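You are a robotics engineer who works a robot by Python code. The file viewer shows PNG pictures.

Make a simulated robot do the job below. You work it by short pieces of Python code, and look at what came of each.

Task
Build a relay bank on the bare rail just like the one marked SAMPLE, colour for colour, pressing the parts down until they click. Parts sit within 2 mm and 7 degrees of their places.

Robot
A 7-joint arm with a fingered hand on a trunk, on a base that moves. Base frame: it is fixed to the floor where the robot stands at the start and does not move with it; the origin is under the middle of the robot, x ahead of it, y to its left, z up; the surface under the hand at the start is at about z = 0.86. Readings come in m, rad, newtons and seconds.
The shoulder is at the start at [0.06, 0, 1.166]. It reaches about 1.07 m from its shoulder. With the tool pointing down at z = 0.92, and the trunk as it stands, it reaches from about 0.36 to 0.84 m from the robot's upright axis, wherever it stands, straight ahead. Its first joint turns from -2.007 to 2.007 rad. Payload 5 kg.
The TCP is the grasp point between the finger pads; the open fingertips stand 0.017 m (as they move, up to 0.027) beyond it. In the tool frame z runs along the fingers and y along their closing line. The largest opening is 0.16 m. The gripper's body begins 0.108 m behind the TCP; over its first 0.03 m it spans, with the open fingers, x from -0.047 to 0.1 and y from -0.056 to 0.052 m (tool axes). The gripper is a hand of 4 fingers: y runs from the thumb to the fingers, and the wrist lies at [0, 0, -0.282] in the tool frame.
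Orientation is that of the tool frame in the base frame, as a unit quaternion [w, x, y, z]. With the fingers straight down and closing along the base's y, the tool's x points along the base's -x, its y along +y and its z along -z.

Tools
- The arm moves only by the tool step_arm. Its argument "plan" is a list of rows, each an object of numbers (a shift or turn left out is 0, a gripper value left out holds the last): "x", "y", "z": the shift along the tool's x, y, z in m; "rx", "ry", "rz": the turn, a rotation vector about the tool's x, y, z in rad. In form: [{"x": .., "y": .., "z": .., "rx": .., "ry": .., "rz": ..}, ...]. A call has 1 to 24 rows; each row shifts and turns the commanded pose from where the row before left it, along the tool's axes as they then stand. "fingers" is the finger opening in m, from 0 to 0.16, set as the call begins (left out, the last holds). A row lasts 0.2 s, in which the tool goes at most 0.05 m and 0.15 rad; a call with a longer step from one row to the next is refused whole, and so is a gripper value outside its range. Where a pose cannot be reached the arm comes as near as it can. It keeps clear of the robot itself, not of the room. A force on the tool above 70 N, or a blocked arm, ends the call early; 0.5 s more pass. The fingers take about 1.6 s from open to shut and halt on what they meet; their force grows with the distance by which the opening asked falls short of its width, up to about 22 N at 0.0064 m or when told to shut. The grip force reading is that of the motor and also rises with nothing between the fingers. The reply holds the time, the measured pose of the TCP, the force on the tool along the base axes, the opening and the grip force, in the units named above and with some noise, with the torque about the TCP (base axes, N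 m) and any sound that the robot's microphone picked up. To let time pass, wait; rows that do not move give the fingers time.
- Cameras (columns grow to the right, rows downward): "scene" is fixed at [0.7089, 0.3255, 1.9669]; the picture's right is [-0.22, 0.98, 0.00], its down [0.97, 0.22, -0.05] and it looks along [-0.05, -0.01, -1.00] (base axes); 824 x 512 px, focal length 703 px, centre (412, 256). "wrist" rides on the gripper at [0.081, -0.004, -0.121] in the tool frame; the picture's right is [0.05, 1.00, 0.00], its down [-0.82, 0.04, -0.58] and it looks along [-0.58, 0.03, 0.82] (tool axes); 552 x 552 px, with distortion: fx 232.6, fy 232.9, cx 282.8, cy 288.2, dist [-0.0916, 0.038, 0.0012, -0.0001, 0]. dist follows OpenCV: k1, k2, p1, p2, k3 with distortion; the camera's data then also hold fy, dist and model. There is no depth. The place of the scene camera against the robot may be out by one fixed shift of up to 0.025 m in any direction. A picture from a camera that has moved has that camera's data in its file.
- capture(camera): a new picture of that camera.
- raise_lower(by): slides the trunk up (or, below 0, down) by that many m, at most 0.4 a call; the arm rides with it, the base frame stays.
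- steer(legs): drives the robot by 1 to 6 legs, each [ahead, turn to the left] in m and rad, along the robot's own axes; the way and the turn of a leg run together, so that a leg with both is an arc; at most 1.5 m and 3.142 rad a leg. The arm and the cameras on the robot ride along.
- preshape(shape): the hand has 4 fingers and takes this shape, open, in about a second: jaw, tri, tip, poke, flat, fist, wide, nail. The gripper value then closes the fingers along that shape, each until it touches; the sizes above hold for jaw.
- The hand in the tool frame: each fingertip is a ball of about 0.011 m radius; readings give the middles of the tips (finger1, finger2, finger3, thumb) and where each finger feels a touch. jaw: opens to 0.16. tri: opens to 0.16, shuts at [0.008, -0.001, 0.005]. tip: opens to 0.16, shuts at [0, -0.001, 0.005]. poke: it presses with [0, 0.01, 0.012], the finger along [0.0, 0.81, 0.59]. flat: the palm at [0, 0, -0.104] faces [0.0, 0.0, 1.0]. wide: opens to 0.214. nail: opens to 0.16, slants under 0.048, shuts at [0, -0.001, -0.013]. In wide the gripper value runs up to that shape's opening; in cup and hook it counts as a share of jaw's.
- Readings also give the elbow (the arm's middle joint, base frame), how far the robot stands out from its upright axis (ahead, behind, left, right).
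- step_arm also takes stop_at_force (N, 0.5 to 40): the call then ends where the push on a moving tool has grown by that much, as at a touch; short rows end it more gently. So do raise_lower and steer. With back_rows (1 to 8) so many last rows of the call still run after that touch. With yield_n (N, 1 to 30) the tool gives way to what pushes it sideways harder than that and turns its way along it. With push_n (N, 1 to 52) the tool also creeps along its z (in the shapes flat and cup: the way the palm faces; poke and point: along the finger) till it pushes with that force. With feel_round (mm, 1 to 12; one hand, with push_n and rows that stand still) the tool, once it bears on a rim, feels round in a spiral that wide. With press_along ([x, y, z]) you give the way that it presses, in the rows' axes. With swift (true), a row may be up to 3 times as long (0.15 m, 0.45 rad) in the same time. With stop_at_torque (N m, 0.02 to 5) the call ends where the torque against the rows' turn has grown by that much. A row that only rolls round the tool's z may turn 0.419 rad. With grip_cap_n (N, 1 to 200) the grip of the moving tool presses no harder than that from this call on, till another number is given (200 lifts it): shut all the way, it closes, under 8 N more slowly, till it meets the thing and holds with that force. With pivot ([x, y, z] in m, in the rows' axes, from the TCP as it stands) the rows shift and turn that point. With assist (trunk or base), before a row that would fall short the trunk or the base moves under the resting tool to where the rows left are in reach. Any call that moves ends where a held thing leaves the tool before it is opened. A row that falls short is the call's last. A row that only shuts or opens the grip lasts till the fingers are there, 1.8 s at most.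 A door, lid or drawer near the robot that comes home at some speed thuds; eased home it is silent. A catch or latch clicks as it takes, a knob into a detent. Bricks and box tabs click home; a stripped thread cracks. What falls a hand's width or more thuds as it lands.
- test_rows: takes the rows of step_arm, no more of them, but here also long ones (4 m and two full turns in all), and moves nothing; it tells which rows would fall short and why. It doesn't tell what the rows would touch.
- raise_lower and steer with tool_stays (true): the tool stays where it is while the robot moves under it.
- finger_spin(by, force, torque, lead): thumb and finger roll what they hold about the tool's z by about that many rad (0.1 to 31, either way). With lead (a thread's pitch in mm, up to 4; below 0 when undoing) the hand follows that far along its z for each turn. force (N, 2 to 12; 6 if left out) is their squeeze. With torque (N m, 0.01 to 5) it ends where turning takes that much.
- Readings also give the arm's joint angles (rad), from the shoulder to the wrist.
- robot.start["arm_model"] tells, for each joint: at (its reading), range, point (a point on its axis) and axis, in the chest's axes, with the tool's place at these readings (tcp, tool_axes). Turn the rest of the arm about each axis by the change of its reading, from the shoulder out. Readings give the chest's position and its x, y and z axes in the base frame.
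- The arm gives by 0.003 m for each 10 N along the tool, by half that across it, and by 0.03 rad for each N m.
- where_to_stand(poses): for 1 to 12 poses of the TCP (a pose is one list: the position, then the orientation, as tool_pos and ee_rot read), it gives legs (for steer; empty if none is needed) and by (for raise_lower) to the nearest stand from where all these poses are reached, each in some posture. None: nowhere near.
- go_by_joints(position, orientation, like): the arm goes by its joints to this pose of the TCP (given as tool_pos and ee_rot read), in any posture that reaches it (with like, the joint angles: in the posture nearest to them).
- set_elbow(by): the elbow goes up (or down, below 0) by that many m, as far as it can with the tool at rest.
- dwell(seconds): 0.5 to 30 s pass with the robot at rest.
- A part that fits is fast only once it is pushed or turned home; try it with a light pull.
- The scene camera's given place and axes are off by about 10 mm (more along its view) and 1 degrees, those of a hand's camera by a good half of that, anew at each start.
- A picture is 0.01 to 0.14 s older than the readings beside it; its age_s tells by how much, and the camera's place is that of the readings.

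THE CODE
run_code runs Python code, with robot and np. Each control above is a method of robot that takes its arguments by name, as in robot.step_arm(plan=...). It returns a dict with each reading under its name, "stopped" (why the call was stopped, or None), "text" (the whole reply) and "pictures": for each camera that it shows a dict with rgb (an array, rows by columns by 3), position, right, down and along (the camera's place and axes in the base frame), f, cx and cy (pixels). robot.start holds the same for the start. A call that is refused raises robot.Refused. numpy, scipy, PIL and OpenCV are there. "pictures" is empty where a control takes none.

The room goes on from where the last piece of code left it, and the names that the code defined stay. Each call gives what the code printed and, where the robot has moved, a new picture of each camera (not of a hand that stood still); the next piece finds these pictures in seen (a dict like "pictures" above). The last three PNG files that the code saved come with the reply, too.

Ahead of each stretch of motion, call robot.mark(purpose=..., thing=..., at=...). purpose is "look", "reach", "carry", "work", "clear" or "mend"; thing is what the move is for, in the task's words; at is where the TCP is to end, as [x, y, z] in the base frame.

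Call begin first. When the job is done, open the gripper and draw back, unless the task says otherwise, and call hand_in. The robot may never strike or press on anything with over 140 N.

Request:
begin()

```text
The code runs in /workdir/runs/start0.
time: 0.0
tool_pos: [0.5446, -0.0158, 1.1454]
ee_rot: [0.0, 0.0, 1.0, 0.0]
contact_force: [-0.5, -0.2, -0.5]
moment: [0.0, -0.02, 0.01]
opening: 0.16
grasp_force: 0.1
shape: jaw
fingertips: [[0.0304, 0.09, 0.0068], [-0.0001, 0.0898, 0.0076], [-0.0301, 0.0904, 0.0068], [0.0001, -0.0923, 0.0038]]
joint angles: [0.483, 0.197, 0.511, 1.785, -0.504, 1.401, -1.911]
elbow: [0.1644, -0.0359, 1.5393]
trunk travel left (down, up): [-0.775, 0.215]
robot x, y, heading: [0.0022, 0.0002, 0.003]
stands out: [0.603, 0.302, 0.345, 0.345]
chest position: [-0.0003, 0.0005, 1.1664]
chest axes: [[1.0, 0.0, 0.0], [0.0, 1.0, 0.0], [0.0, 0.0, 1.0]]
at 0 s; pictures: scene, wrist
```

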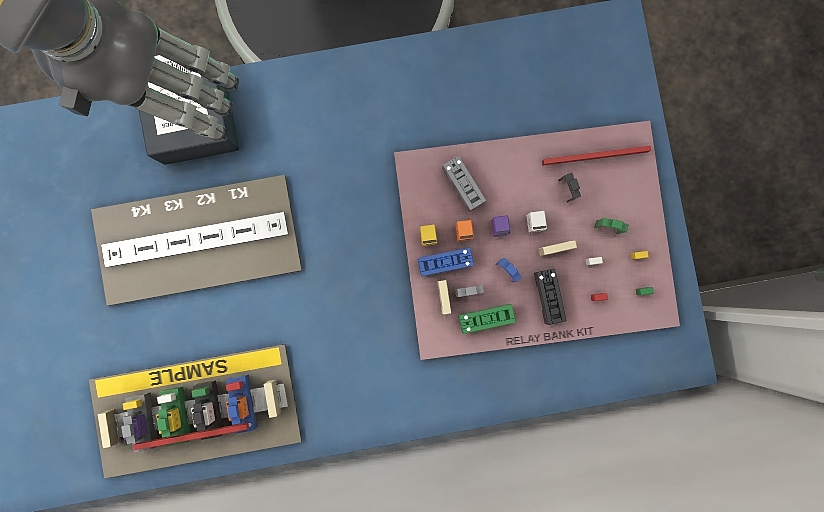

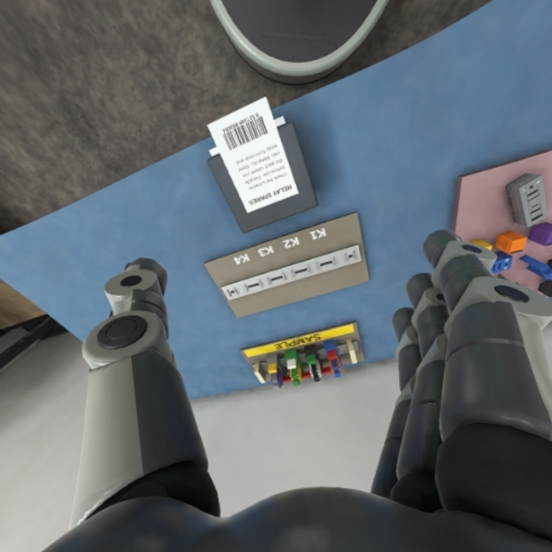

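```python
from PIL import Image
import cv2, json
print(robot.start.keys())
p=robot.start['pictures']
for k,v in p.items():
    print(k,{a:(b if a!='rgb' else b.shape) for a,b in v.items()})
print(robot.start['arm_model'])
def crop(img,box,s,name):
    im=Image.fromarray(img).crop(box)
    im=im.resize((int(im.width*s),int(im.height*s)),Image.BICUBIC)
    im.save(name)
# average several shots
ims=[robot.capture(camera='scene') for i in range(8)]
print(ims[0].keys())
S=np.mean([i['pictures']['scene']['rgb'].astype(float) for i in ims],0).round().astype(np.uint8)
crop(S,(80,330,320,490),6,'a.png')
crop(S,(80,160,320,320),6,'b.png')
crop(S,(390,110,690,370),5,'c.png')
```

```text
dict_keys(['stopped', 'text', 'time', 'tool_pos', 'ee_rot', 'contact_force', 'moment', 'opening', 'grasp_force', 'shape', 'fingertips', 'joint angles', 'elbow', 'trunk travel left (down, up)', 'robot x, y, heading', 'stands out', 'chest position', 'chest axes', 'pictures', 'arm_model'])
scene {'position': array([0.7089, 0.3255, 1.9669]), 'right': array([-0.2182,  0.9759,  0.    ]), 'down': array([ 0.9745,  0.2179, -0.0534]), 'along': array([-0.0521, -0.0117, -0.9986]), 'f': 703.4, 'cx': 412.0, 'cy': 256.0, 'age_s': 0.046, 'rgb': (512, 824, 3)}
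wrist {'position': array([ 0.4622, -0.0197,  1.2662]), 'right': array([-0.0512,  0.9987, -0.0014]), 'down': array([0.8158, 0.0426, 0.5767]), 'along': array([ 0.576 ,  0.0284, -0.8169]), 'f': 232.6, 'cx': 282.8, 'cy': 288.2, 'fy': 232.9, 'dist': array([-0.0916,  0.038 ,  0.0012, -0.0001,  0.    ]), 'model': 'radial', 'age_s': 0.023, 'rgb': (552, 552, 3)}
{'at': [0.48258, 0.19705, 0.51086, 1.786, -0.50353, 1.40185, -1.91079], 'range': [[-1.95477, 1.95477], [-0.31416, 2.70526], [-2.56563, 2.56563], [0.03491, 2.56563], [-2.86234, 2.86234], [-2.86234, 2.86234], [-3.00197, 3.00197]], 'point': [[0.06, -0.0001, -0.0999], [0.06, -0.0001, 0.0001], [0.0801, -0.0106, 0.1139], [0.1659, -0.0338, 0.3727], [0.2973, -0.0301, 0.3619], [0.5446, -0.0155, 0.2613], [0.5446, -0.0156, 0.1913]], 'axis': [[0.0, 0.0, -1.0], [0.4641, 0.8858, 0.0001], [0.1733, -0.0909, 0.9807], [-0.0199, 0.9952, 0.0957], [0.925, 0.0546, -0.3761], [0.289, 0.816, -0.5006], [0.0002, -0.0006, -1.0]], 'slides': [False, False, False, False, False, False, False], 'tcp': [0.5446, -0.0157, -0.0204], 'tool_axes': [[-1.0, 0.0002, -0.0002], [0.0002, 1.0, -0.0006], [0.0002, -0.0006, -1.0]]}
dict_keys(['stopped', 'text', 'taken', 'pictures'])
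at 0 s; pictures: a.png, b.png, c.png
```

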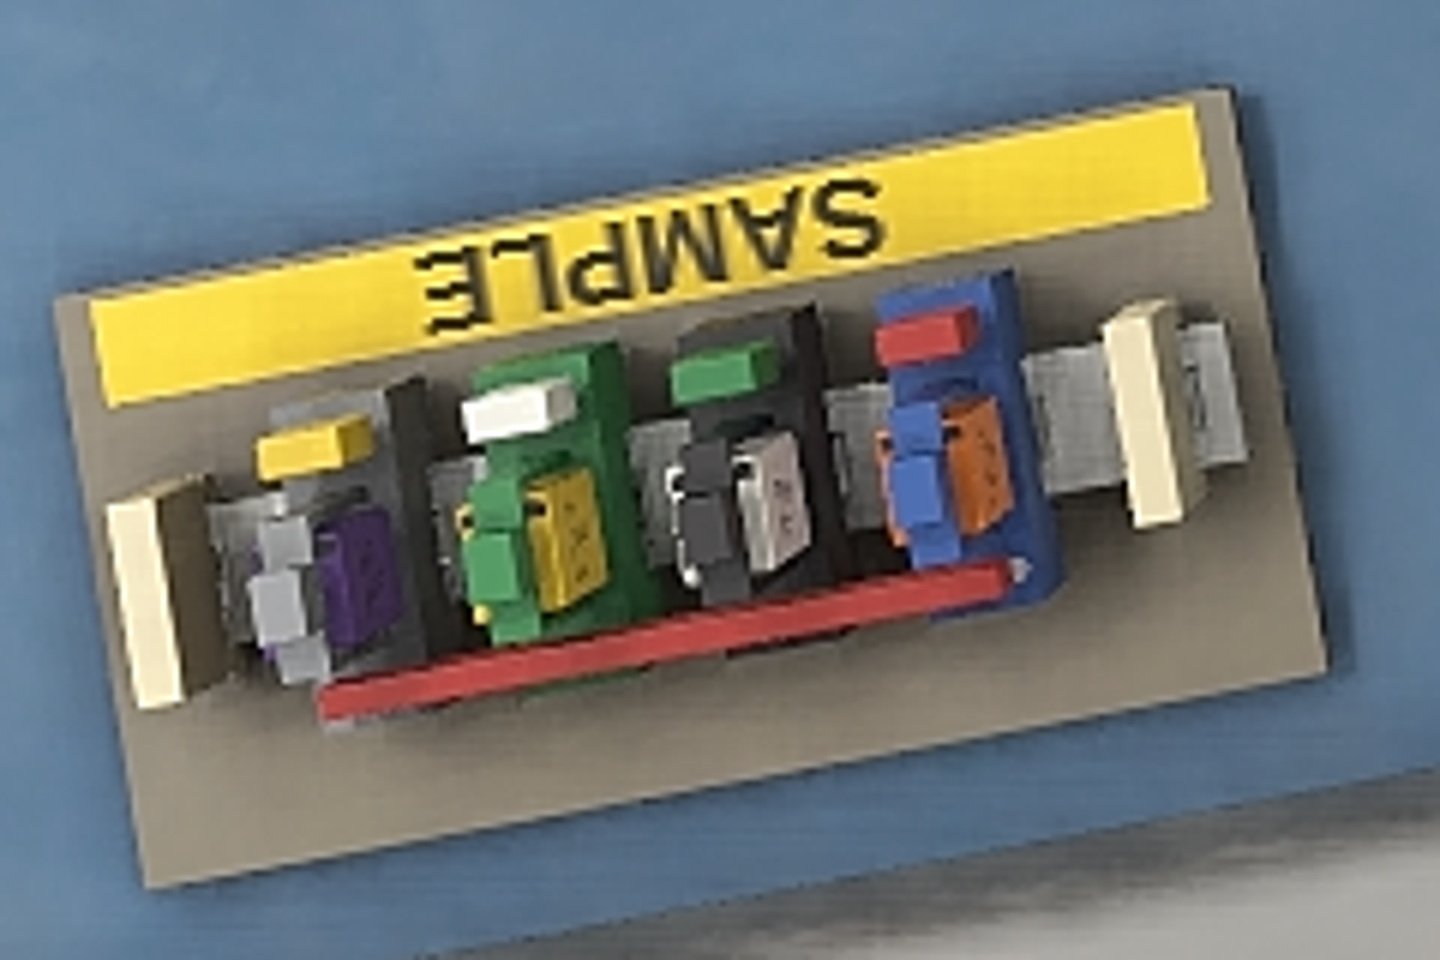

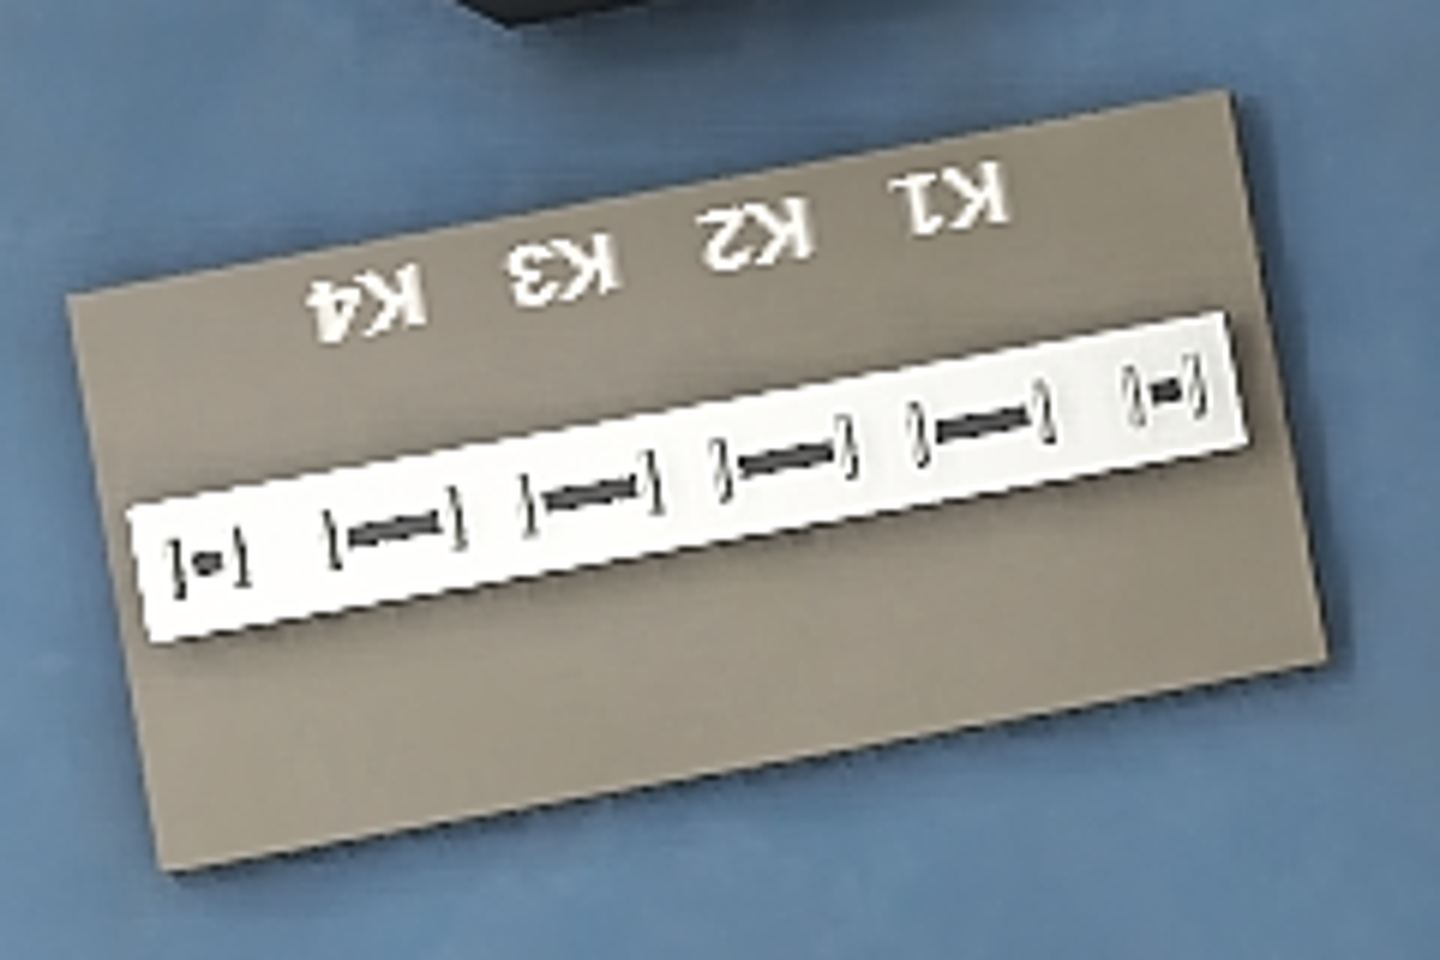

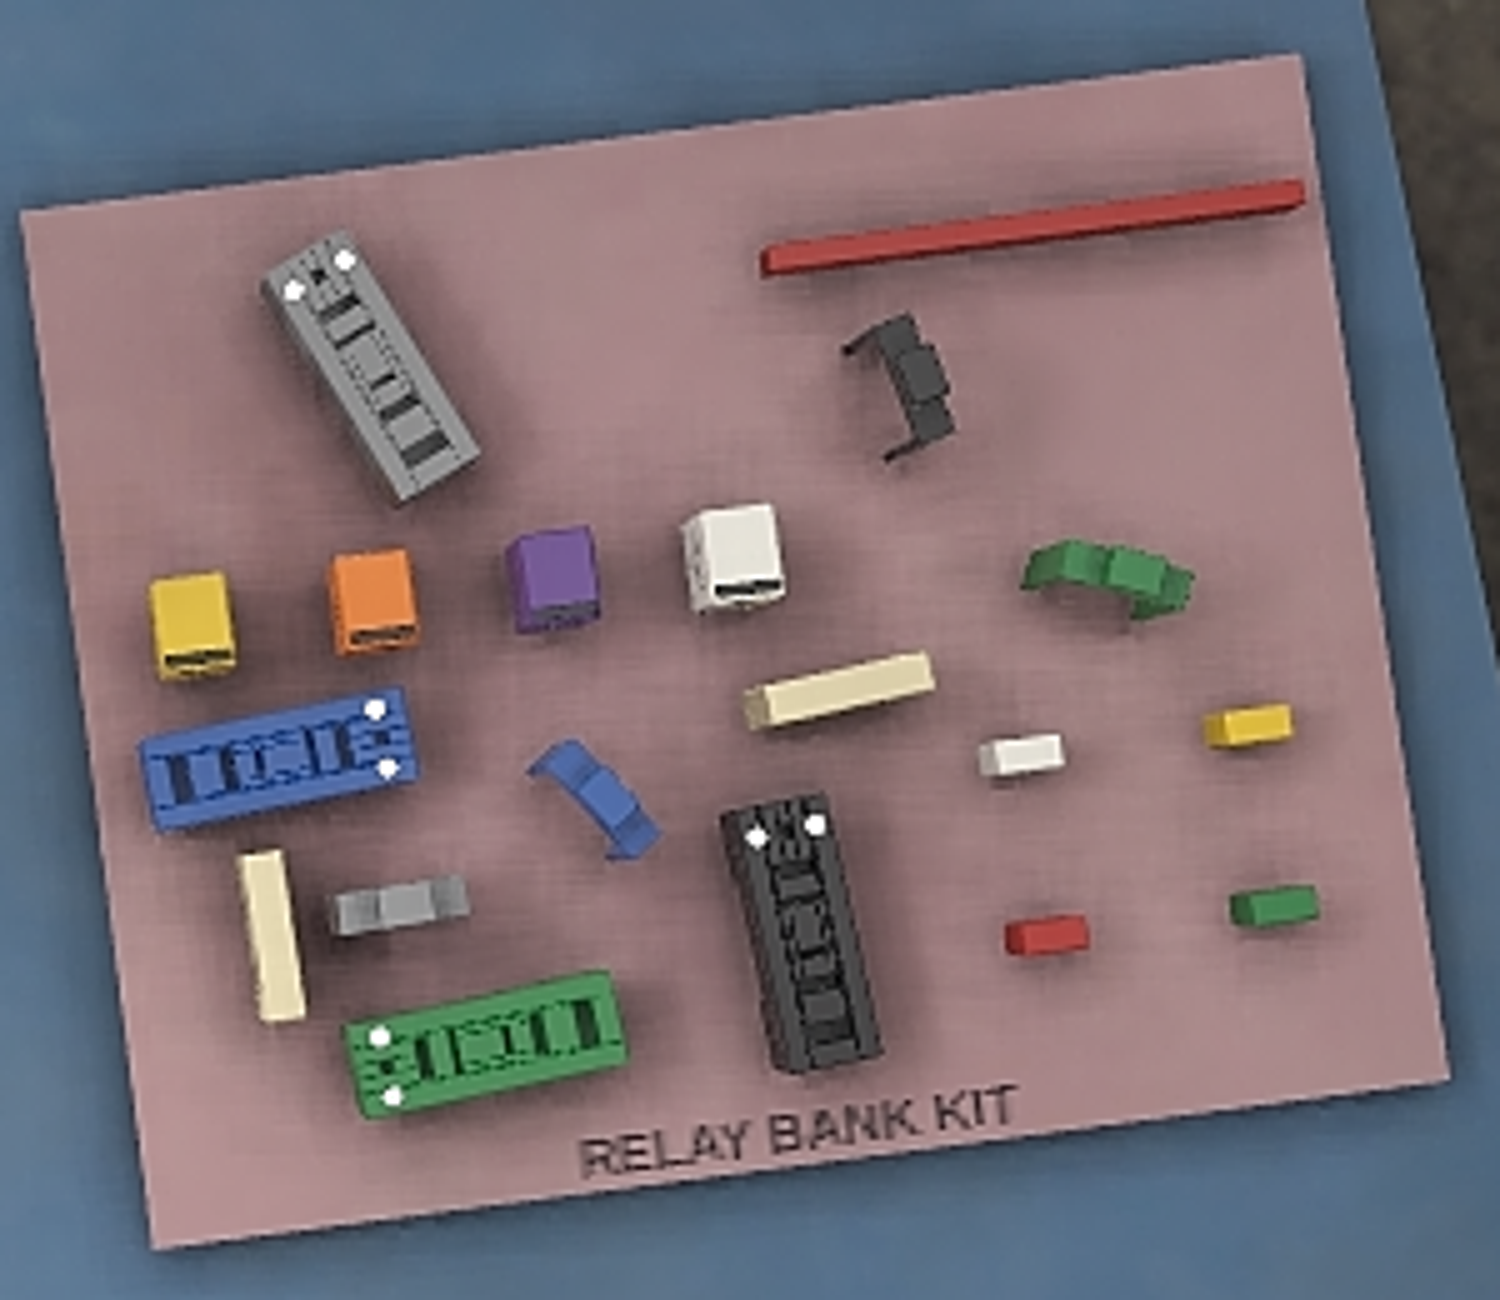

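```python
import time
from scipy.spatial.transform import Rotation as Rot
SC=p['scene']
def ray(cam,u,v):
    if 'dist' in cam:
        K=np.array([[cam['f'],0,cam['cx']],[0,cam['fy'],cam['cy']],[0,0,1]])
        x,y=cv2.undistortPointsIter(np.array([[[u,v]]],float),K,np.array(cam['dist']),None,None,(3,100,1e-9))[0,0]
    else:
        x,y=(u-cam['cx'])/cam['f'],(v-cam['cy'])/cam['f']
    return cam['right']*x+cam['down']*y+cam['along']
def bp(cam,u,v,z):
    d=ray(cam,u,v); return cam['position']+d*(z-cam['position'][2])/d[2]
def proj(cam,P):
    P=np.atleast_2d(P)-cam['position']
    x=P@cam['right'];y=P@cam['down'];z=P@cam['along']
    x=x/z;y=y/z
    if 'dist' in cam:
        k1,k2,p1,p2,k3=cam['dist'];r2=x*x+y*y
        f=1+k1*r2+k2*r2**2+k3*r2**3
        x,y=x*f+2*p1*x*y+p2*(r2+2*x*x), y*f+p1*(r2+2*y*y)+2*p2*x*y
        return np.c_[x*cam['f']+cam['cx'],y*cam['fy']+cam['cy']]
    return np.c_[x*cam['f']+cam['cx'],y*cam['f']+cam['cy']]
np.set_printoptions(precision=4,suppress=True,linewidth=160)
for n,(u,v) in dict(b1=(68,296),b2=(1228,90),b3=(1327,658),b4=(162,872)).items():
    print(n,bp(SC,80+u/6,160+v/6,0.865))
for n,(u,v) in dict(e4=(207,563),k4=(393,528),k3=(588,493),k2=(785,459),k1=(981,424),e1=(1165,390),r1=(128,507),r2=(1224,312),r3=(1247,443),r4=(151,643)).items():
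    print(n,bp(SC,80+u/6,160+v/6,0.875))
for n,(u,v) in dict(b1=(55,297),b2=(1228,88),b3=(1327,668),b4=(147,888)).items():
    print(n,bp(SC,80+u/6,330+v/6,0.865))
for n,(u,v) in dict(m1=(20,212),m2=(1301,54),m3=(1450,1078),m4=(152,1250)).items():
    print(n,bp(SC,390+u/5,110+v/5,0.862))
ims=[robot.capture(camera='wrist') for i in range(8)]
W=np.mean([i['pictures']['wrist']['rgb'].astype(float) for i in ims],0).round().astype(np.uint8)
W0=dict(ims[0]['pictures']['wrist']);W0['rgb']=W
crop(W,(190,200,390,400),7,'a.png')
crop(W,(190,80,340,240),7,'b.png')
```

```text
b1 [ 0.6898 -0.1961  0.865 ]
b2 [0.5703 0.0885 0.865 ]
b3 [0.7102 0.1478 0.865 ]
b4 [ 0.8308 -0.1357  0.865 ]
e4 [ 0.7496 -0.1394  0.875 ]
k4 [ 0.7302 -0.0945  0.875 ]
k3 [ 0.7103 -0.0474  0.875 ]
k2 [0.6906 0.0004 0.875 ]
k1 [0.6706 0.048  0.875 ]
e1 [0.6516 0.0926 0.875 ]
r1 [ 0.7399 -0.1629  0.875 ]
r2 [0.6284 0.1029 0.875 ]
r3 [0.6604 0.1165 0.875 ]
r4 [ 0.7729 -0.1486  0.875 ]
b1 [ 0.9485 -0.1351  0.865 ]
b2 [0.8297 0.1491 0.865 ]
b3 [0.969  0.2079 0.865 ]
b4 [ 1.0896 -0.0755  0.865 ]
m1 [0.497  0.2488 0.862 ]
m2 [0.3587 0.6351 0.862 ]
m3 [0.6662 0.7456 0.862 ]
m4 [0.807  0.3608 0.862 ]
at 0 s; pictures: a.png, b.png
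```

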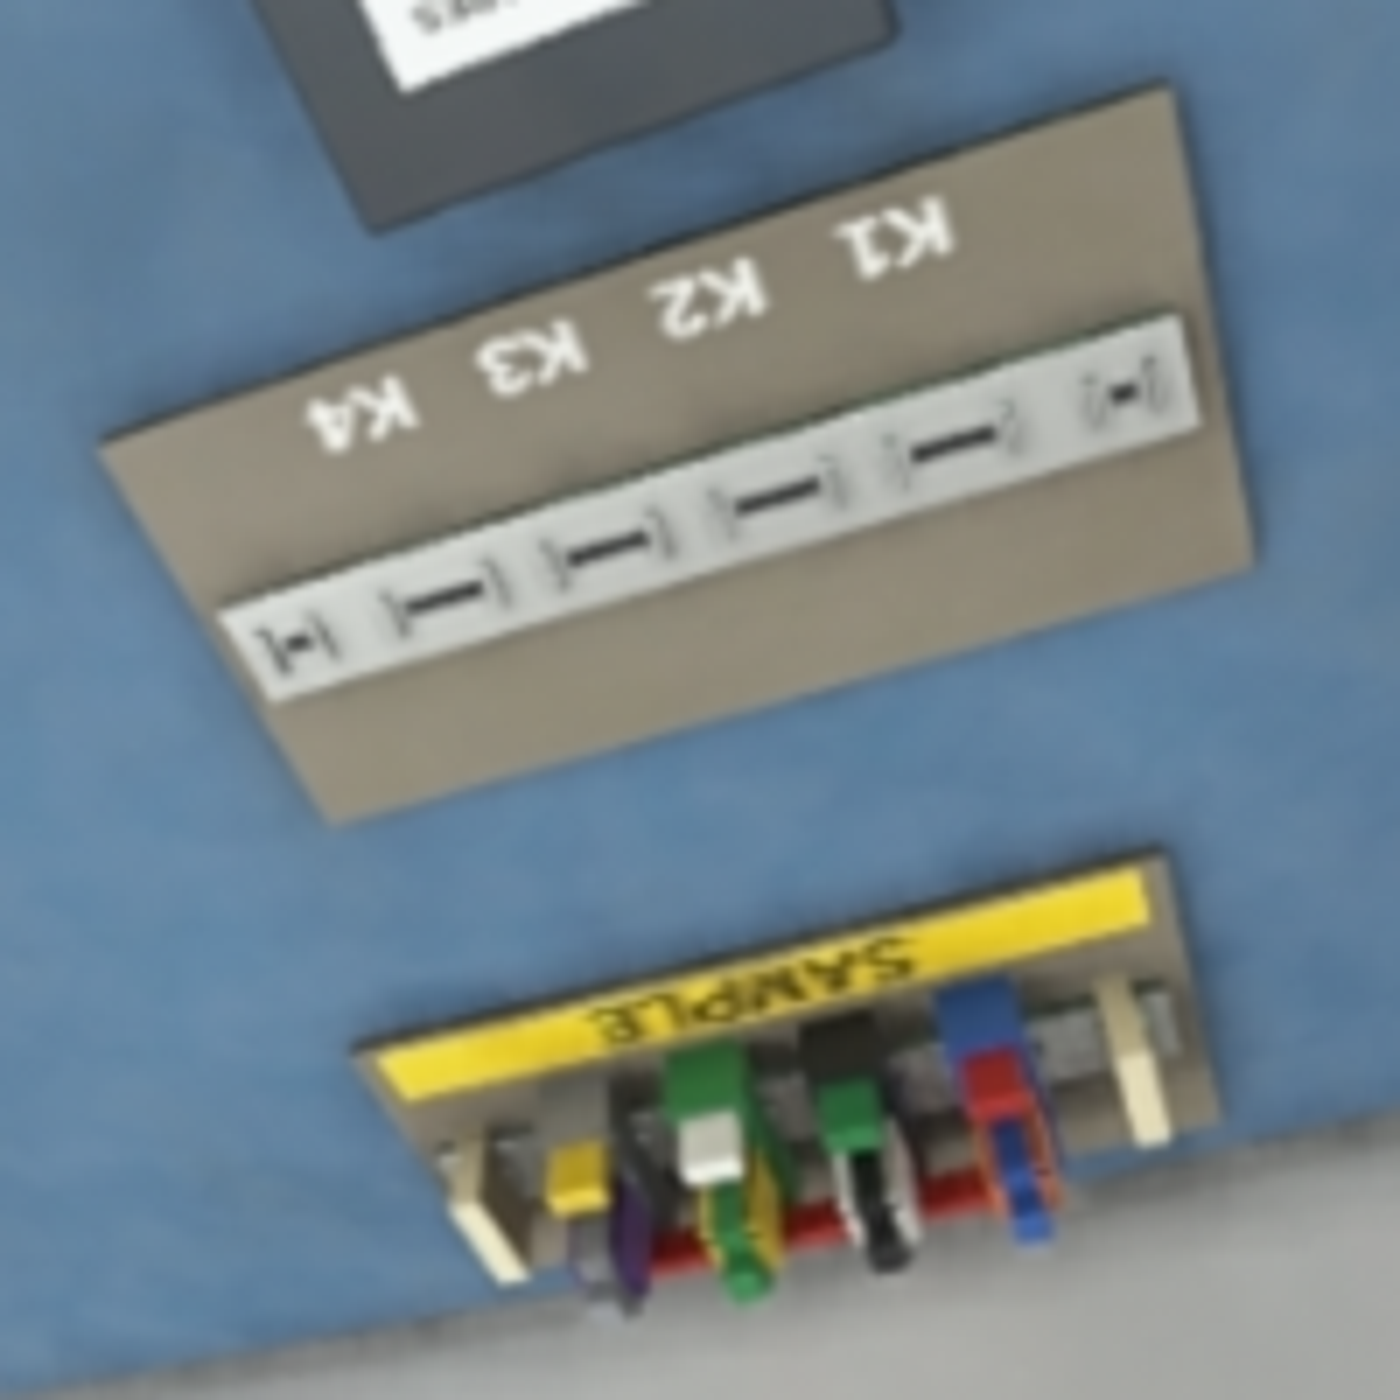

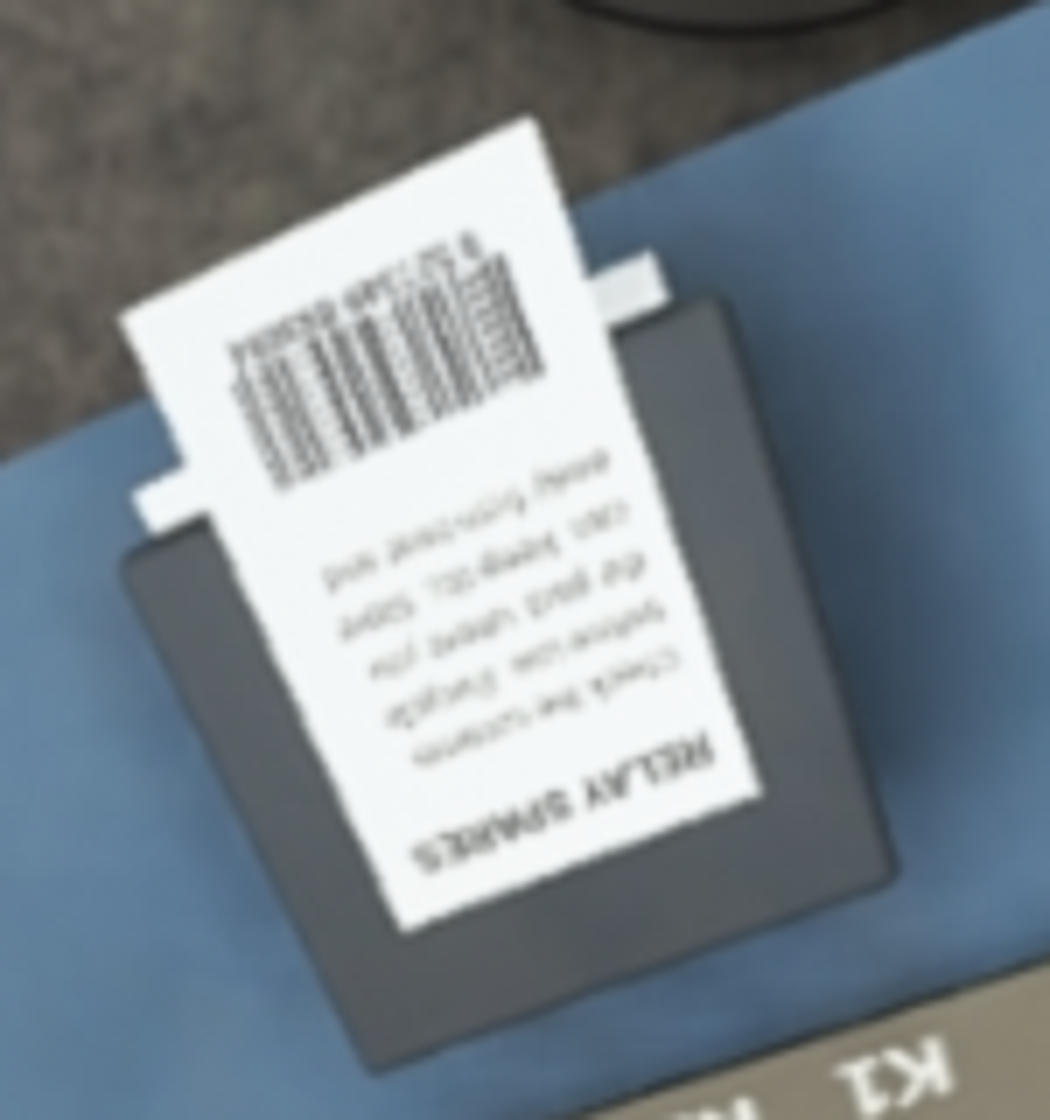

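```python
S0=dict(SC);S0['rgb']=S
def tri(obs):
    A=np.zeros((3,3));b=np.zeros(3)
    for cam,u,v in obs:
        d=ray(cam,u,v);d/=np.linalg.norm(d);M=np.eye(3)-np.outer(d,d);A+=M;b+=M@cam['position']
    return np.linalg.solve(A,b)
kit={'sock_grey':(372,365,.89),'sock_blue':(278,760,.89),'sock_green':(487,1043,.89),'sock_black':(808,932,.89),
'rel_yellow':(192,622,.9),'rel_orange':(375,600,.9),'rel_purple':(558,577,.9),'rel_white':(740,553,.9),
'clip_black':(922,375,.92),'clip_green':(1135,570,.92),'clip_blue':(608,797,.92),'clip_grey':(403,903,.92),
'stopA':(272,935,.91),'stopB':(848,688,.91),'tag_white':(1028,753,.89),'tag_yellow':(1257,723,.89),'tag_red':(1053,933,.89),'tag_green':(1283,903,.89),'bar':(1035,226,.88)}
th=np.radians(22.7);U=np.array([np.cos(th),np.sin(th),0]);V=np.array([-np.sin(th),np.cos(th),0])
kp={}
for n,(u,v,z) in kit.items():
    P=bp(SC,390+u/5,110+v/5,z);kp[n]=P;print(n,P,'uv',round(P@U,3),round(P@V,3),'r',round(np.hypot(*P[:2]),3))
for uv in [(0,104),(260,61),(600,3),(641,0),(716,384),(20,510)]:
    P=bp(SC,*uv,0.86);print('edge',P,P@U,P@V)
# stereo check
for n,s,w in [('b1',(68,296),(100,447)),('b2',(1228,90),(1170,85)),('b3',(1327,658),(1255,565)),('b4',(162,872),(333,826)),('k4',(393,528),(444,598)),('k1',(981,424),(953,445))]:
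    print(n,tri([(SC,80+s[0]/6-.5,160+s[1]/6-.5),(W0,190+w[0]/7-.5,200+w[1]/7-.5)]))
crop(S,(100,0,480,180),4,'a.png')
crop(W,(180,0,420,130),5,'b.png')
```

```text
sock_grey [0.5251 0.3671 0.89  ] uv 0.626 0.136 r 0.641
sock_blue [0.6505 0.3651 0.89  ] uv 0.741 0.086 r 0.746
sock_green [0.721 0.446 0.89 ] uv 0.837 0.133 r 0.848
sock_black [0.6665 0.5346 0.89  ] uv 0.821 0.236 r 0.854
rel_yellow [0.6157 0.3302 0.9   ] uv 0.695 0.067 r 0.699
rel_orange [0.597  0.3831 0.9   ] uv 0.699 0.123 r 0.709
rel_purple [0.5779 0.4359 0.9   ] uv 0.701 0.179 r 0.724
rel_white [0.5587 0.4885 0.9   ] uv 0.704 0.235 r 0.742
clip_black [0.4972 0.5275 0.92  ] uv 0.662 0.295 r 0.725
clip_green [0.5407 0.6017 0.92  ] uv 0.731 0.346 r 0.809
clip_blue [0.6414 0.4623 0.92  ] uv 0.77 0.179 r 0.791
clip_grey [0.6855 0.4095 0.92  ] uv 0.79 0.113 r 0.799
stopA [0.7033 0.374  0.91  ] uv 0.793 0.074 r 0.797
stopB [0.5929 0.5272 0.91  ] uv 0.75 0.258 r 0.793
tag_white [0.5982 0.589  0.89  ] uv 0.779 0.313 r 0.84
tag_yellow [0.5739 0.6557 0.89  ] uv 0.782 0.383 r 0.871
tag_red [0.6505 0.6078 0.89  ] uv 0.835 0.31 r 0.89
tag_green [0.6261 0.6745 0.89  ] uv 0.838 0.381 r 0.92
bar [0.4356 0.5599 0.88  ] uv 0.618 0.348 r 0.709
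edge [ 0.5576 -0.3814  0.86  ] 0.36725305354861465 -0.5670867246256973
edge [0.3994 0.0071 0.86  ] 0.3711740021429131 -0.1475736261112185
edge [0.188  0.5185 0.86  ] 0.37349084591552184 0.4057890378524384
edge [0.1688 0.5818 0.86  ] 0.3802078969947678 0.4715926507191086
edge [0.7429 0.8192 0.86  ] 1.0014420950194918 0.46906398844114383
edge [ 1.1671 -0.1931  0.86  ] 1.0022276197888096 -0.6285357603958002
b1 [ 0.6873 -0.1728  0.8846]
b2 [0.5699 0.0988 0.9014]
b3 [0.7048 0.1558 0.8902]
b4 [ 0.825  -0.1162  0.8825]
k4 [ 0.7252 -0.0756  0.8962]
k1 [0.6658 0.0606 0.9026]
at 0 s; pictures: a.png, b.png
```

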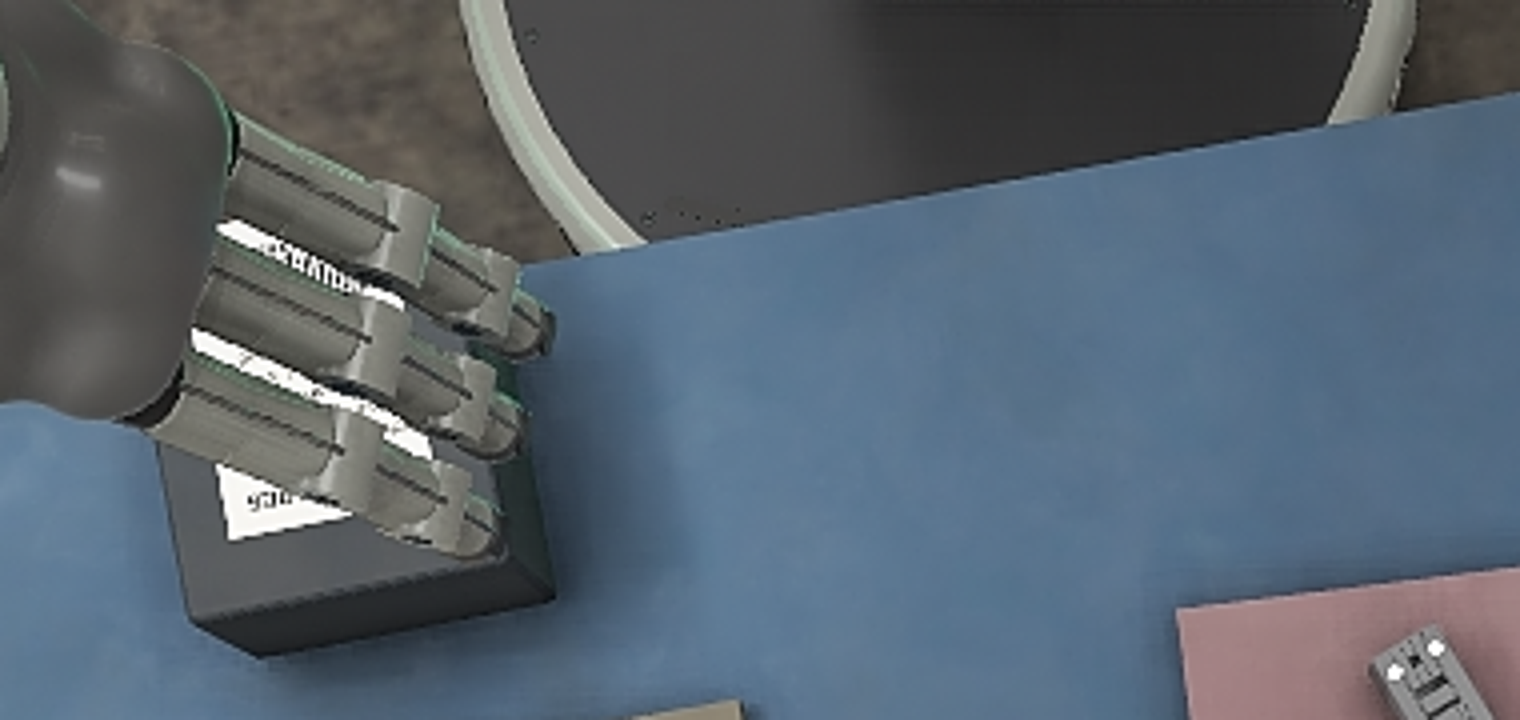

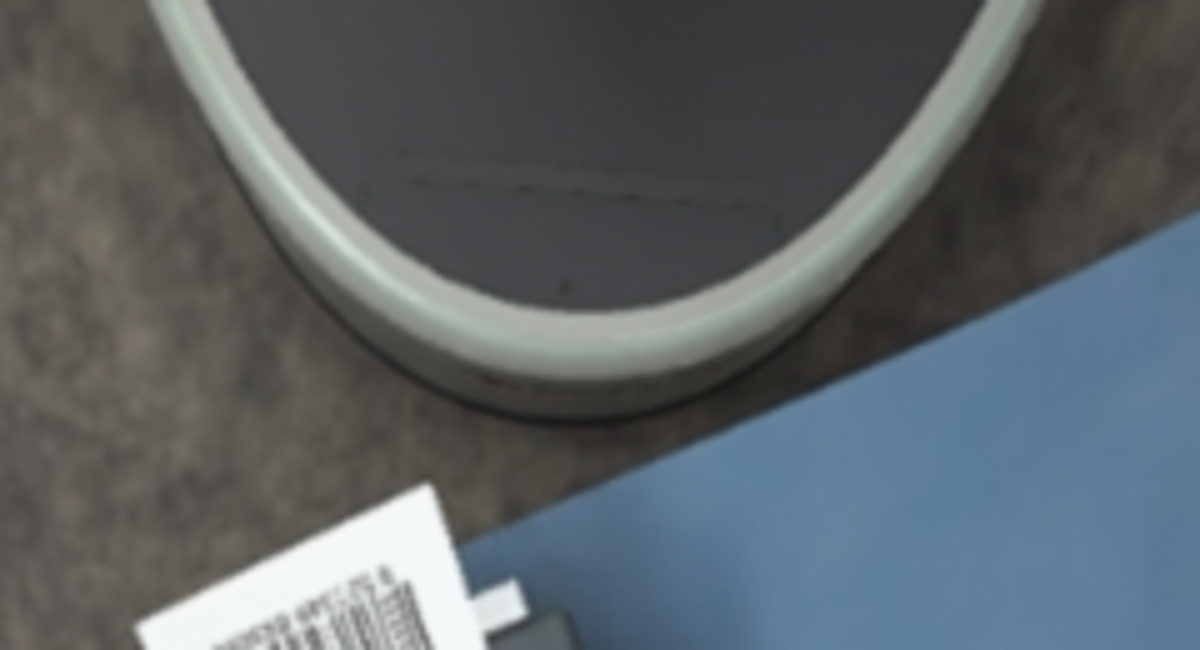

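```python
for i in ims[:4]:
    w=i['pictures']['wrist'];print(repr(w['position']),w['right'],w['down'],w['along'],w['age_s'])
print(ims[0]['text'],ims[0]['taken'])
print(np.std([i['pictures']['wrist']['rgb'].astype(float) for i in ims],0).mean())
print([repr(float(x)) for x in W0['position']],[repr(float(x)) for x in W0['right']])
for uv in [(272,109),(420,43),(180,157),(2,233),(490,3)]:
    P=bp(W0,*uv,0.86);print('edge',P,P@U,P@V)
def Rtool(yaw):
    return Rot.from_euler('z',yaw).as_matrix()@np.diag([-1.,1,-1])
def quat(R):
    q=Rot.from_matrix(R).as_quat();return [float(q[3]),float(q[0]),float(q[1]),float(q[2])]
poses=[list(map(float,[*kp['tag_green'][:2],0.89]))+quat(Rtool(th)),[0.7496,-0.1394,0.91]+quat(Rtool(th)),list(map(float,[*kp['sock_green'][:2],0.88]))+quat(Rtool(th))]
print(robot.where_to_stand(poses=poses))
print([m for m in dir(robot) if not m.startswith('_')])
```

```text
array([ 0.4622, -0.0197,  1.2662]) [-0.0512  0.9987 -0.0014] [0.8158 0.0426 0.5767] [ 0.576   0.0284 -0.8169] 0.023
array([ 0.4622, -0.0197,  1.2662]) [-0.0512  0.9987 -0.0014] [0.8158 0.0426 0.5767] [ 0.576   0.0284 -0.8169] 0.023
array([ 0.4622, -0.0197,  1.2662]) [-0.0512  0.9987 -0.0014] [0.8158 0.0426 0.5767] [ 0.576   0.0284 -0.8169] 0.023
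array([ 0.4622, -0.0197,  1.2662]) [-0.0512  0.9987 -0.0014] [0.8158 0.0426 0.5767] [ 0.576   0.0284 -0.8169] 0.023
taken 
4.53362183268973
['0.4622', '-0.0197', '1.2662'] ['-0.0512', '0.9987', '-0.0014']
edge [ 0.4369 -0.037   0.86  ] 0.38879666887207365 -0.20270424117659325
edge [0.3612 0.148  0.86  ] 0.3902836245672385 -0.002879423587189706
edge [ 0.5044 -0.1803  0.86  ] 0.39576078572183937 -0.36094369050529057
edge [ 0.6468 -0.5478  0.86  ] 0.3853129172349873 -0.7549245738956605
edge [0.3348 0.2119 0.86  ] 0.3906512698512853 0.06626263680155892
{'stopped': None, 'text': 'legs: None\nby: None', 'legs': None, 'by': None, 'pictures': {}}
['Refused', 'start']
at 0 s; pictures: scene, wrist
```

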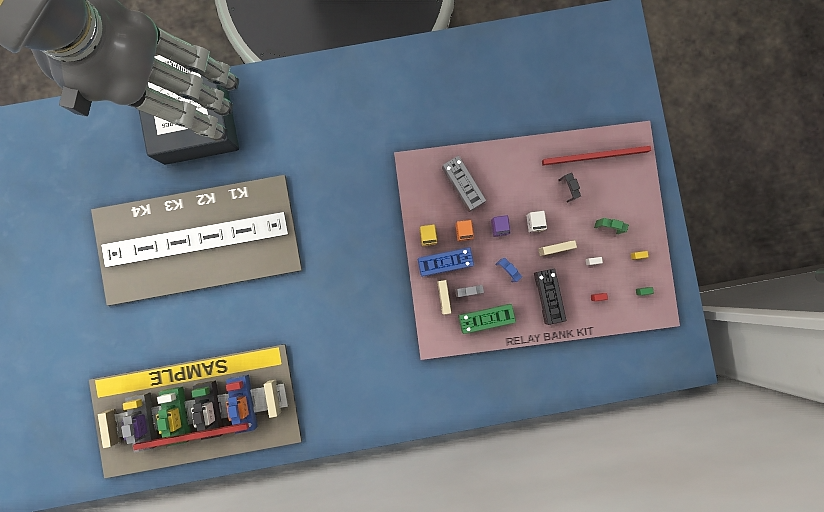

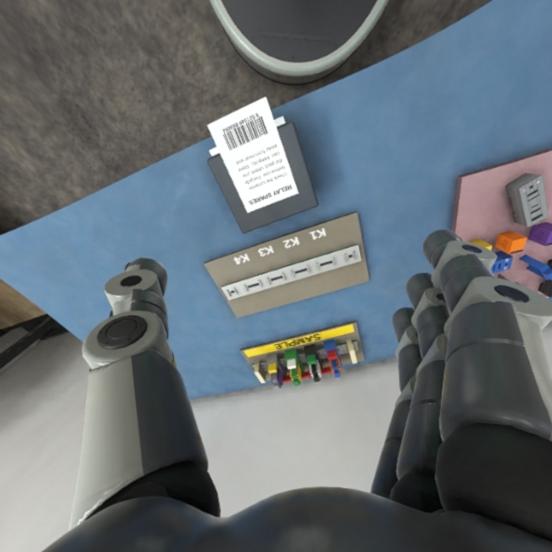

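```python
def uvp(u,v,z): return [float(x) for x in (u*U+v*V+np.array([0,0,z]))]
def endpose(legs):
    x=y=h=0
    for a,t in legs:
        if abs(t)<1e-6: x+=a*np.cos(h);y+=a*np.sin(h)
        else:
            R=a/t;x+=R*(np.sin(h+t)-np.sin(h));y-=R*(np.cos(h+t)-np.cos(h));h+=t
    return np.round([x*U[0]+y*U[1],x*V[0]+y*V[1],np.degrees(h-th)],3)
for ps in [[(0.838,0.381)],[(0.86,0.0)],[(0.88,0)],[(0.9,0)],[(0.93,0)],[(0.97,0)],[(0.838,0.381),(0.637,-0.2)],[(0.838,0.381),(0.637,-0.3)],[(0.838,0.381),(0.637,-0.37)],[(0.837,0.133),(0.637,-0.42)],[(0.78,0.38),(0.637,-0.42)]]:
    r=robot.where_to_stand(poses=[uvp(u,v,0.9)+quat(Rtool(th)) for u,v in ps])
    print(ps,r['legs'],r['by'],endpose(r['legs']) if r['legs'] else None)
```

```text
[(0.838, 0.381)] [[0.0, -1.571], [-0.9, 0.0], [0.0, 1.571]] 0.0 [  0.347   0.83  -22.7  ]
[(0.86, 0.0)] [[0.075, 0.0]] 0.0 [  0.069  -0.029 -22.7  ]
[(0.88, 0)] None None None
[(0.9, 0)] None None None
[(0.93, 0)] None None None
[(0.97, 0)] None None None
[(0.838, 0.381), (0.637, -0.2)] [[0.0, -1.326], [-0.3092, 0.0], [0.0, 1.326]] 0.0 [  0.047   0.306 -22.7  ]
[(0.838, 0.381), (0.637, -0.3)] None None None
[(0.838, 0.381), (0.637, -0.37)] None None None
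[(0.837, 0.133), (0.637, -0.42)] [[0.075, 0.0]] 0.0 [  0.069  -0.029 -22.7  ]
[(0.78, 0.38), (0.637, -0.42)] None None None
at 0 s; pictures: scene, wrist
```

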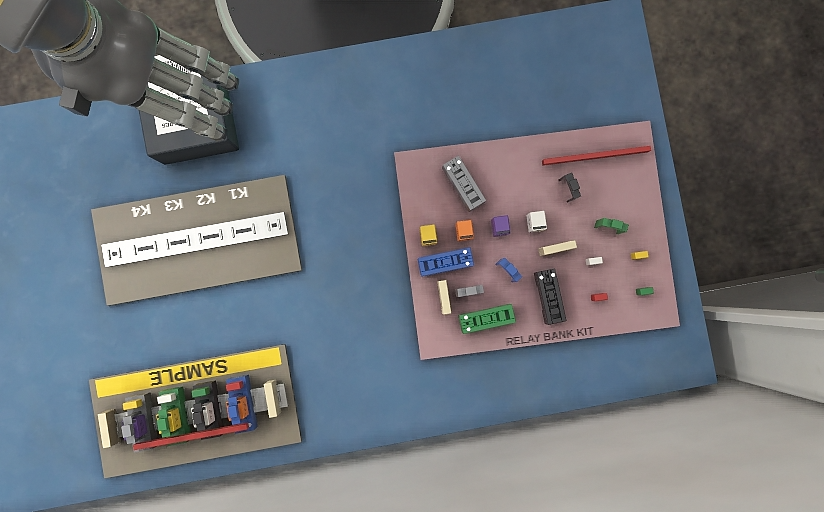

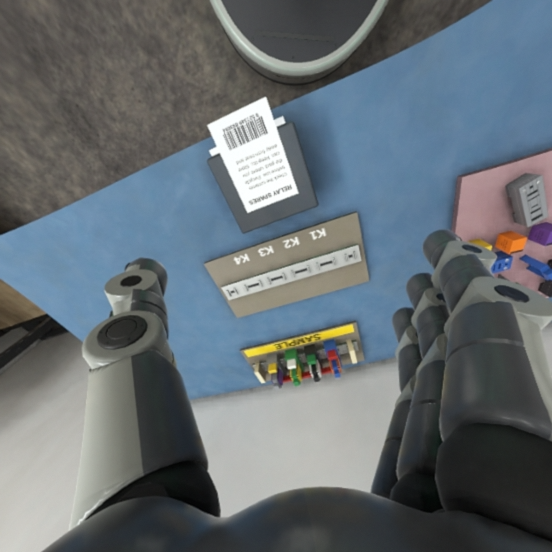

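```python
crop(W,(432,130,552,320),7,'a.png')
for n,s,w,z in [('b1',(68,296),(100,447),.866),('b2',(1228,90),(1170,85),.866),('b3',(1327,658),(1255,565),.866),('b4',(162,872),(333,826),.866),('k4',(393,528),(444,598),.875),('k1',(981,424),(953,445),.875)]:
    a=bp(SC,80+s[0]/6-.5,160+s[1]/6-.5,z);b=bp(W0,190+w[0]/7-.5,200+w[1]/7-.5,z)
    print(n,a@U,a@V,b@U,b@V,'d',(b-a)@U,(b-a)@V)
a=bp(SC,390+20/5-.5,110+212/5-.5,.862);b=bp(W0,457,176.5,.862);print(a@U,a@V,b@U,b@V)
```

```text
b1 0.5599266180428335 -0.4473457499764554 0.5750235244445682 -0.4195558383616077 d 0.015096906401734604 0.027789911614847677
b2 0.5595699544177581 -0.1389341233482075 0.5747565089745863 -0.11700339428492713 d 0.01518655455682801 0.021930729063280363
b3 0.7113996096044478 -0.13825429258399757 0.725601927163317 -0.11732111640539032 d 0.014202317558869111 0.02093317617860727
b4 0.7131844475485145 -0.4460540333275878 0.7269436033375618 -0.4207771814458544 d 0.013759155789047236 0.025276851881733425
k4 0.6362637514466531 -0.3696643673497785 0.6502447795325496 -0.34510209986856366 d 0.013981028085896467 0.024562267481214827
k1 0.6362921434653919 -0.21518625308551825 0.6507160835435298 -0.19302205624578037 d 0.014423940078137973 0.022164196839737835
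0.5535503672126159 0.03711659205824532 0.5714779605366297 0.05376527694102112
at 0 s; pictures: a.png
```

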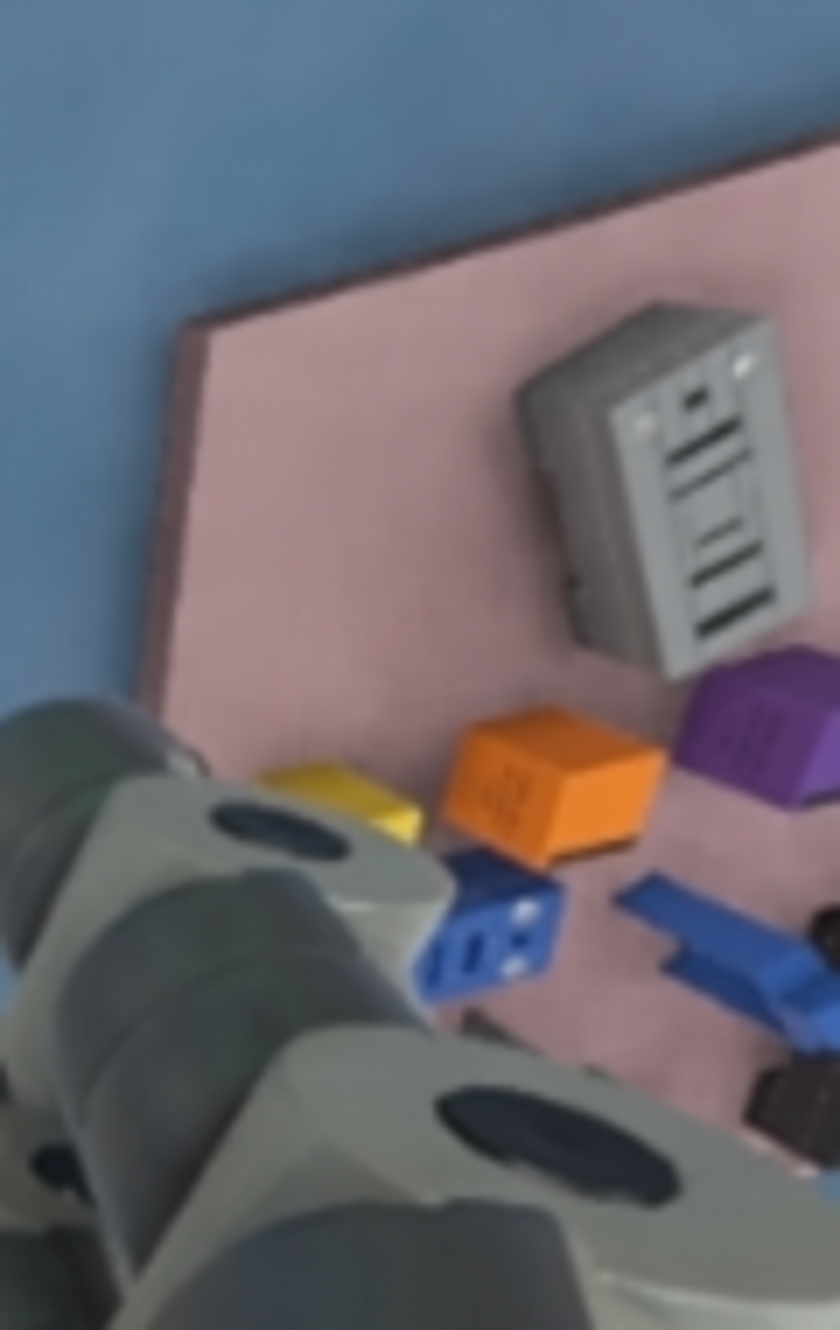

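```python
import pickle
LOG={}   # wrist views
last=robot.start
def snap(name,n=8,scene=False):
    cam='scene' if scene else 'wrist'
    ims=[robot.capture(camera=cam)['pictures'][cam] for i in range(n)]
    d=dict(ims[-1]);d['rgb']=np.mean([i['rgb'].astype(np.float32) for i in ims],0).round().astype(np.uint8)
    d['read']={k:last.get(k) for k in ['tool_pos','ee_rot','joint angles','chest position','chest axes','fingertips','opening','time']}
    LOG[name]=d
    return d
W0['read']={k:last.get(k) for k in ['tool_pos','ee_rot','joint angles','chest position','chest axes','fingertips','opening','time']}
LOG['w0']=W0;LOG['s0']=S0
def show(r,keys=('stopped','time','tool_pos','ee_rot','contact_force','moment','opening','grasp_force','joint angles')):
    print({k:r.get(k) for k in keys})
robot.mark(purpose='reach',thing='relay bank kit',at=[0.52,0.38,1.145])
last=robot.steer(legs=[[0,1.55]])
print(last['text'])
w=snap('w1')
```

```text
time: 4.2
tool_pos: [0.0261, 0.5444, 1.1457]
ee_rot: [0.001, -0.7, 0.714, 0.0]
contact_force: [-0.5, 0.5, -0.2]
moment: [0.01, -0.01, -0.04]
opening: 0.16
grasp_force: 0.2
shape: jaw
fingertips: [[0.0295, 0.0906, 0.0065], [-0.0005, 0.0902, 0.0057], [-0.0295, 0.0901, 0.0061], [0.0001, -0.0923, 0.0038]]
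joint angles: [0.482, 0.197, 0.511, 1.785, -0.504, 1.403, -1.911]
elbow: [0.035, 0.1658, 1.5374]
trunk travel left (down, up): [-0.775, 0.215]
robot x, y, heading: [-0.0003, 0.0018, 1.549]
stands out: [0.603, 0.302, 0.345, 0.345]
chest position: [-0.0002, 0.0005, 1.1664]
chest axes: [[0.0186, 0.9998, -0.0001], [-0.9998, 0.0186, 0.0001], [0.0001, 0.0001, 1.0]]
at 4 s; pictures: scene, wrist
```

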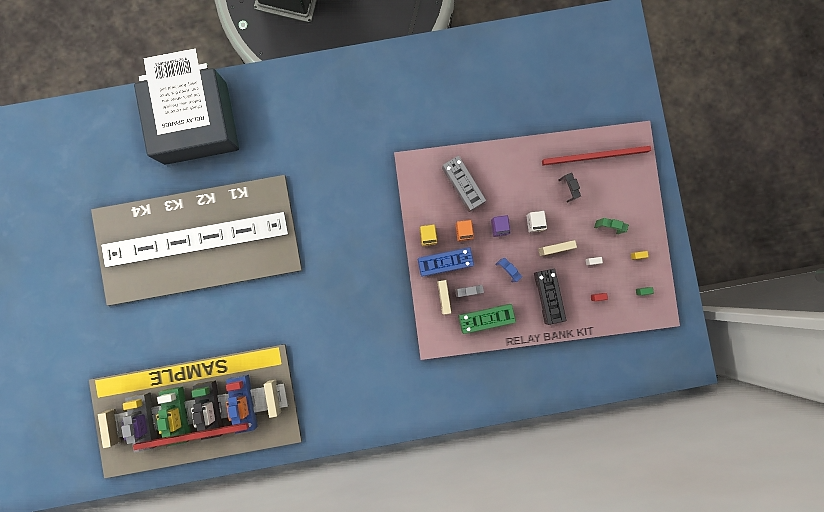

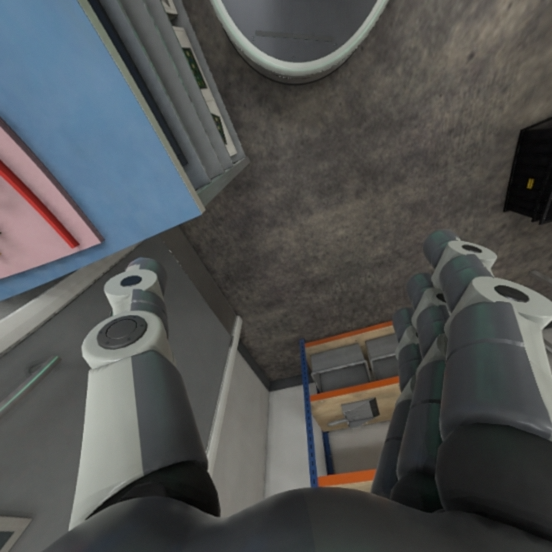

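```python
for uv,z in [((248,160),0.0),((203,208),0.86),((200,212),0.86),((82,2),0.86),((150,118),0.86),((243,158),0.1),((186,2),0.1)]:
    P=bp(w,*uv,z);print(uv,z,P,round(P@U,4),round(P@V,4))
crop(w['rgb'],(0,0,300,300),4,'a.png')
```

```text
(248, 160) 0.0 [0.193  0.5962 0.    ] 0.4081 0.4755
(203, 208) 0.86 [0.1626 0.5842 0.86  ] 0.3754 0.4762
(200, 212) 0.86 [0.169  0.5914 0.86  ] 0.3842 0.4803
(82, 2) 0.86 [0.262  0.3553 0.86  ] 0.3788 0.2266
(150, 118) 0.86 [0.2218 0.4528 0.86  ] 0.3794 0.3321
(243, 158) 0.1 [0.2021 0.578  0.1   ] 0.4095 0.4552
(186, 2) 0.1 [0.3642 0.1212 0.1   ] 0.3828 -0.0287
at 4 s; pictures: a.png
```

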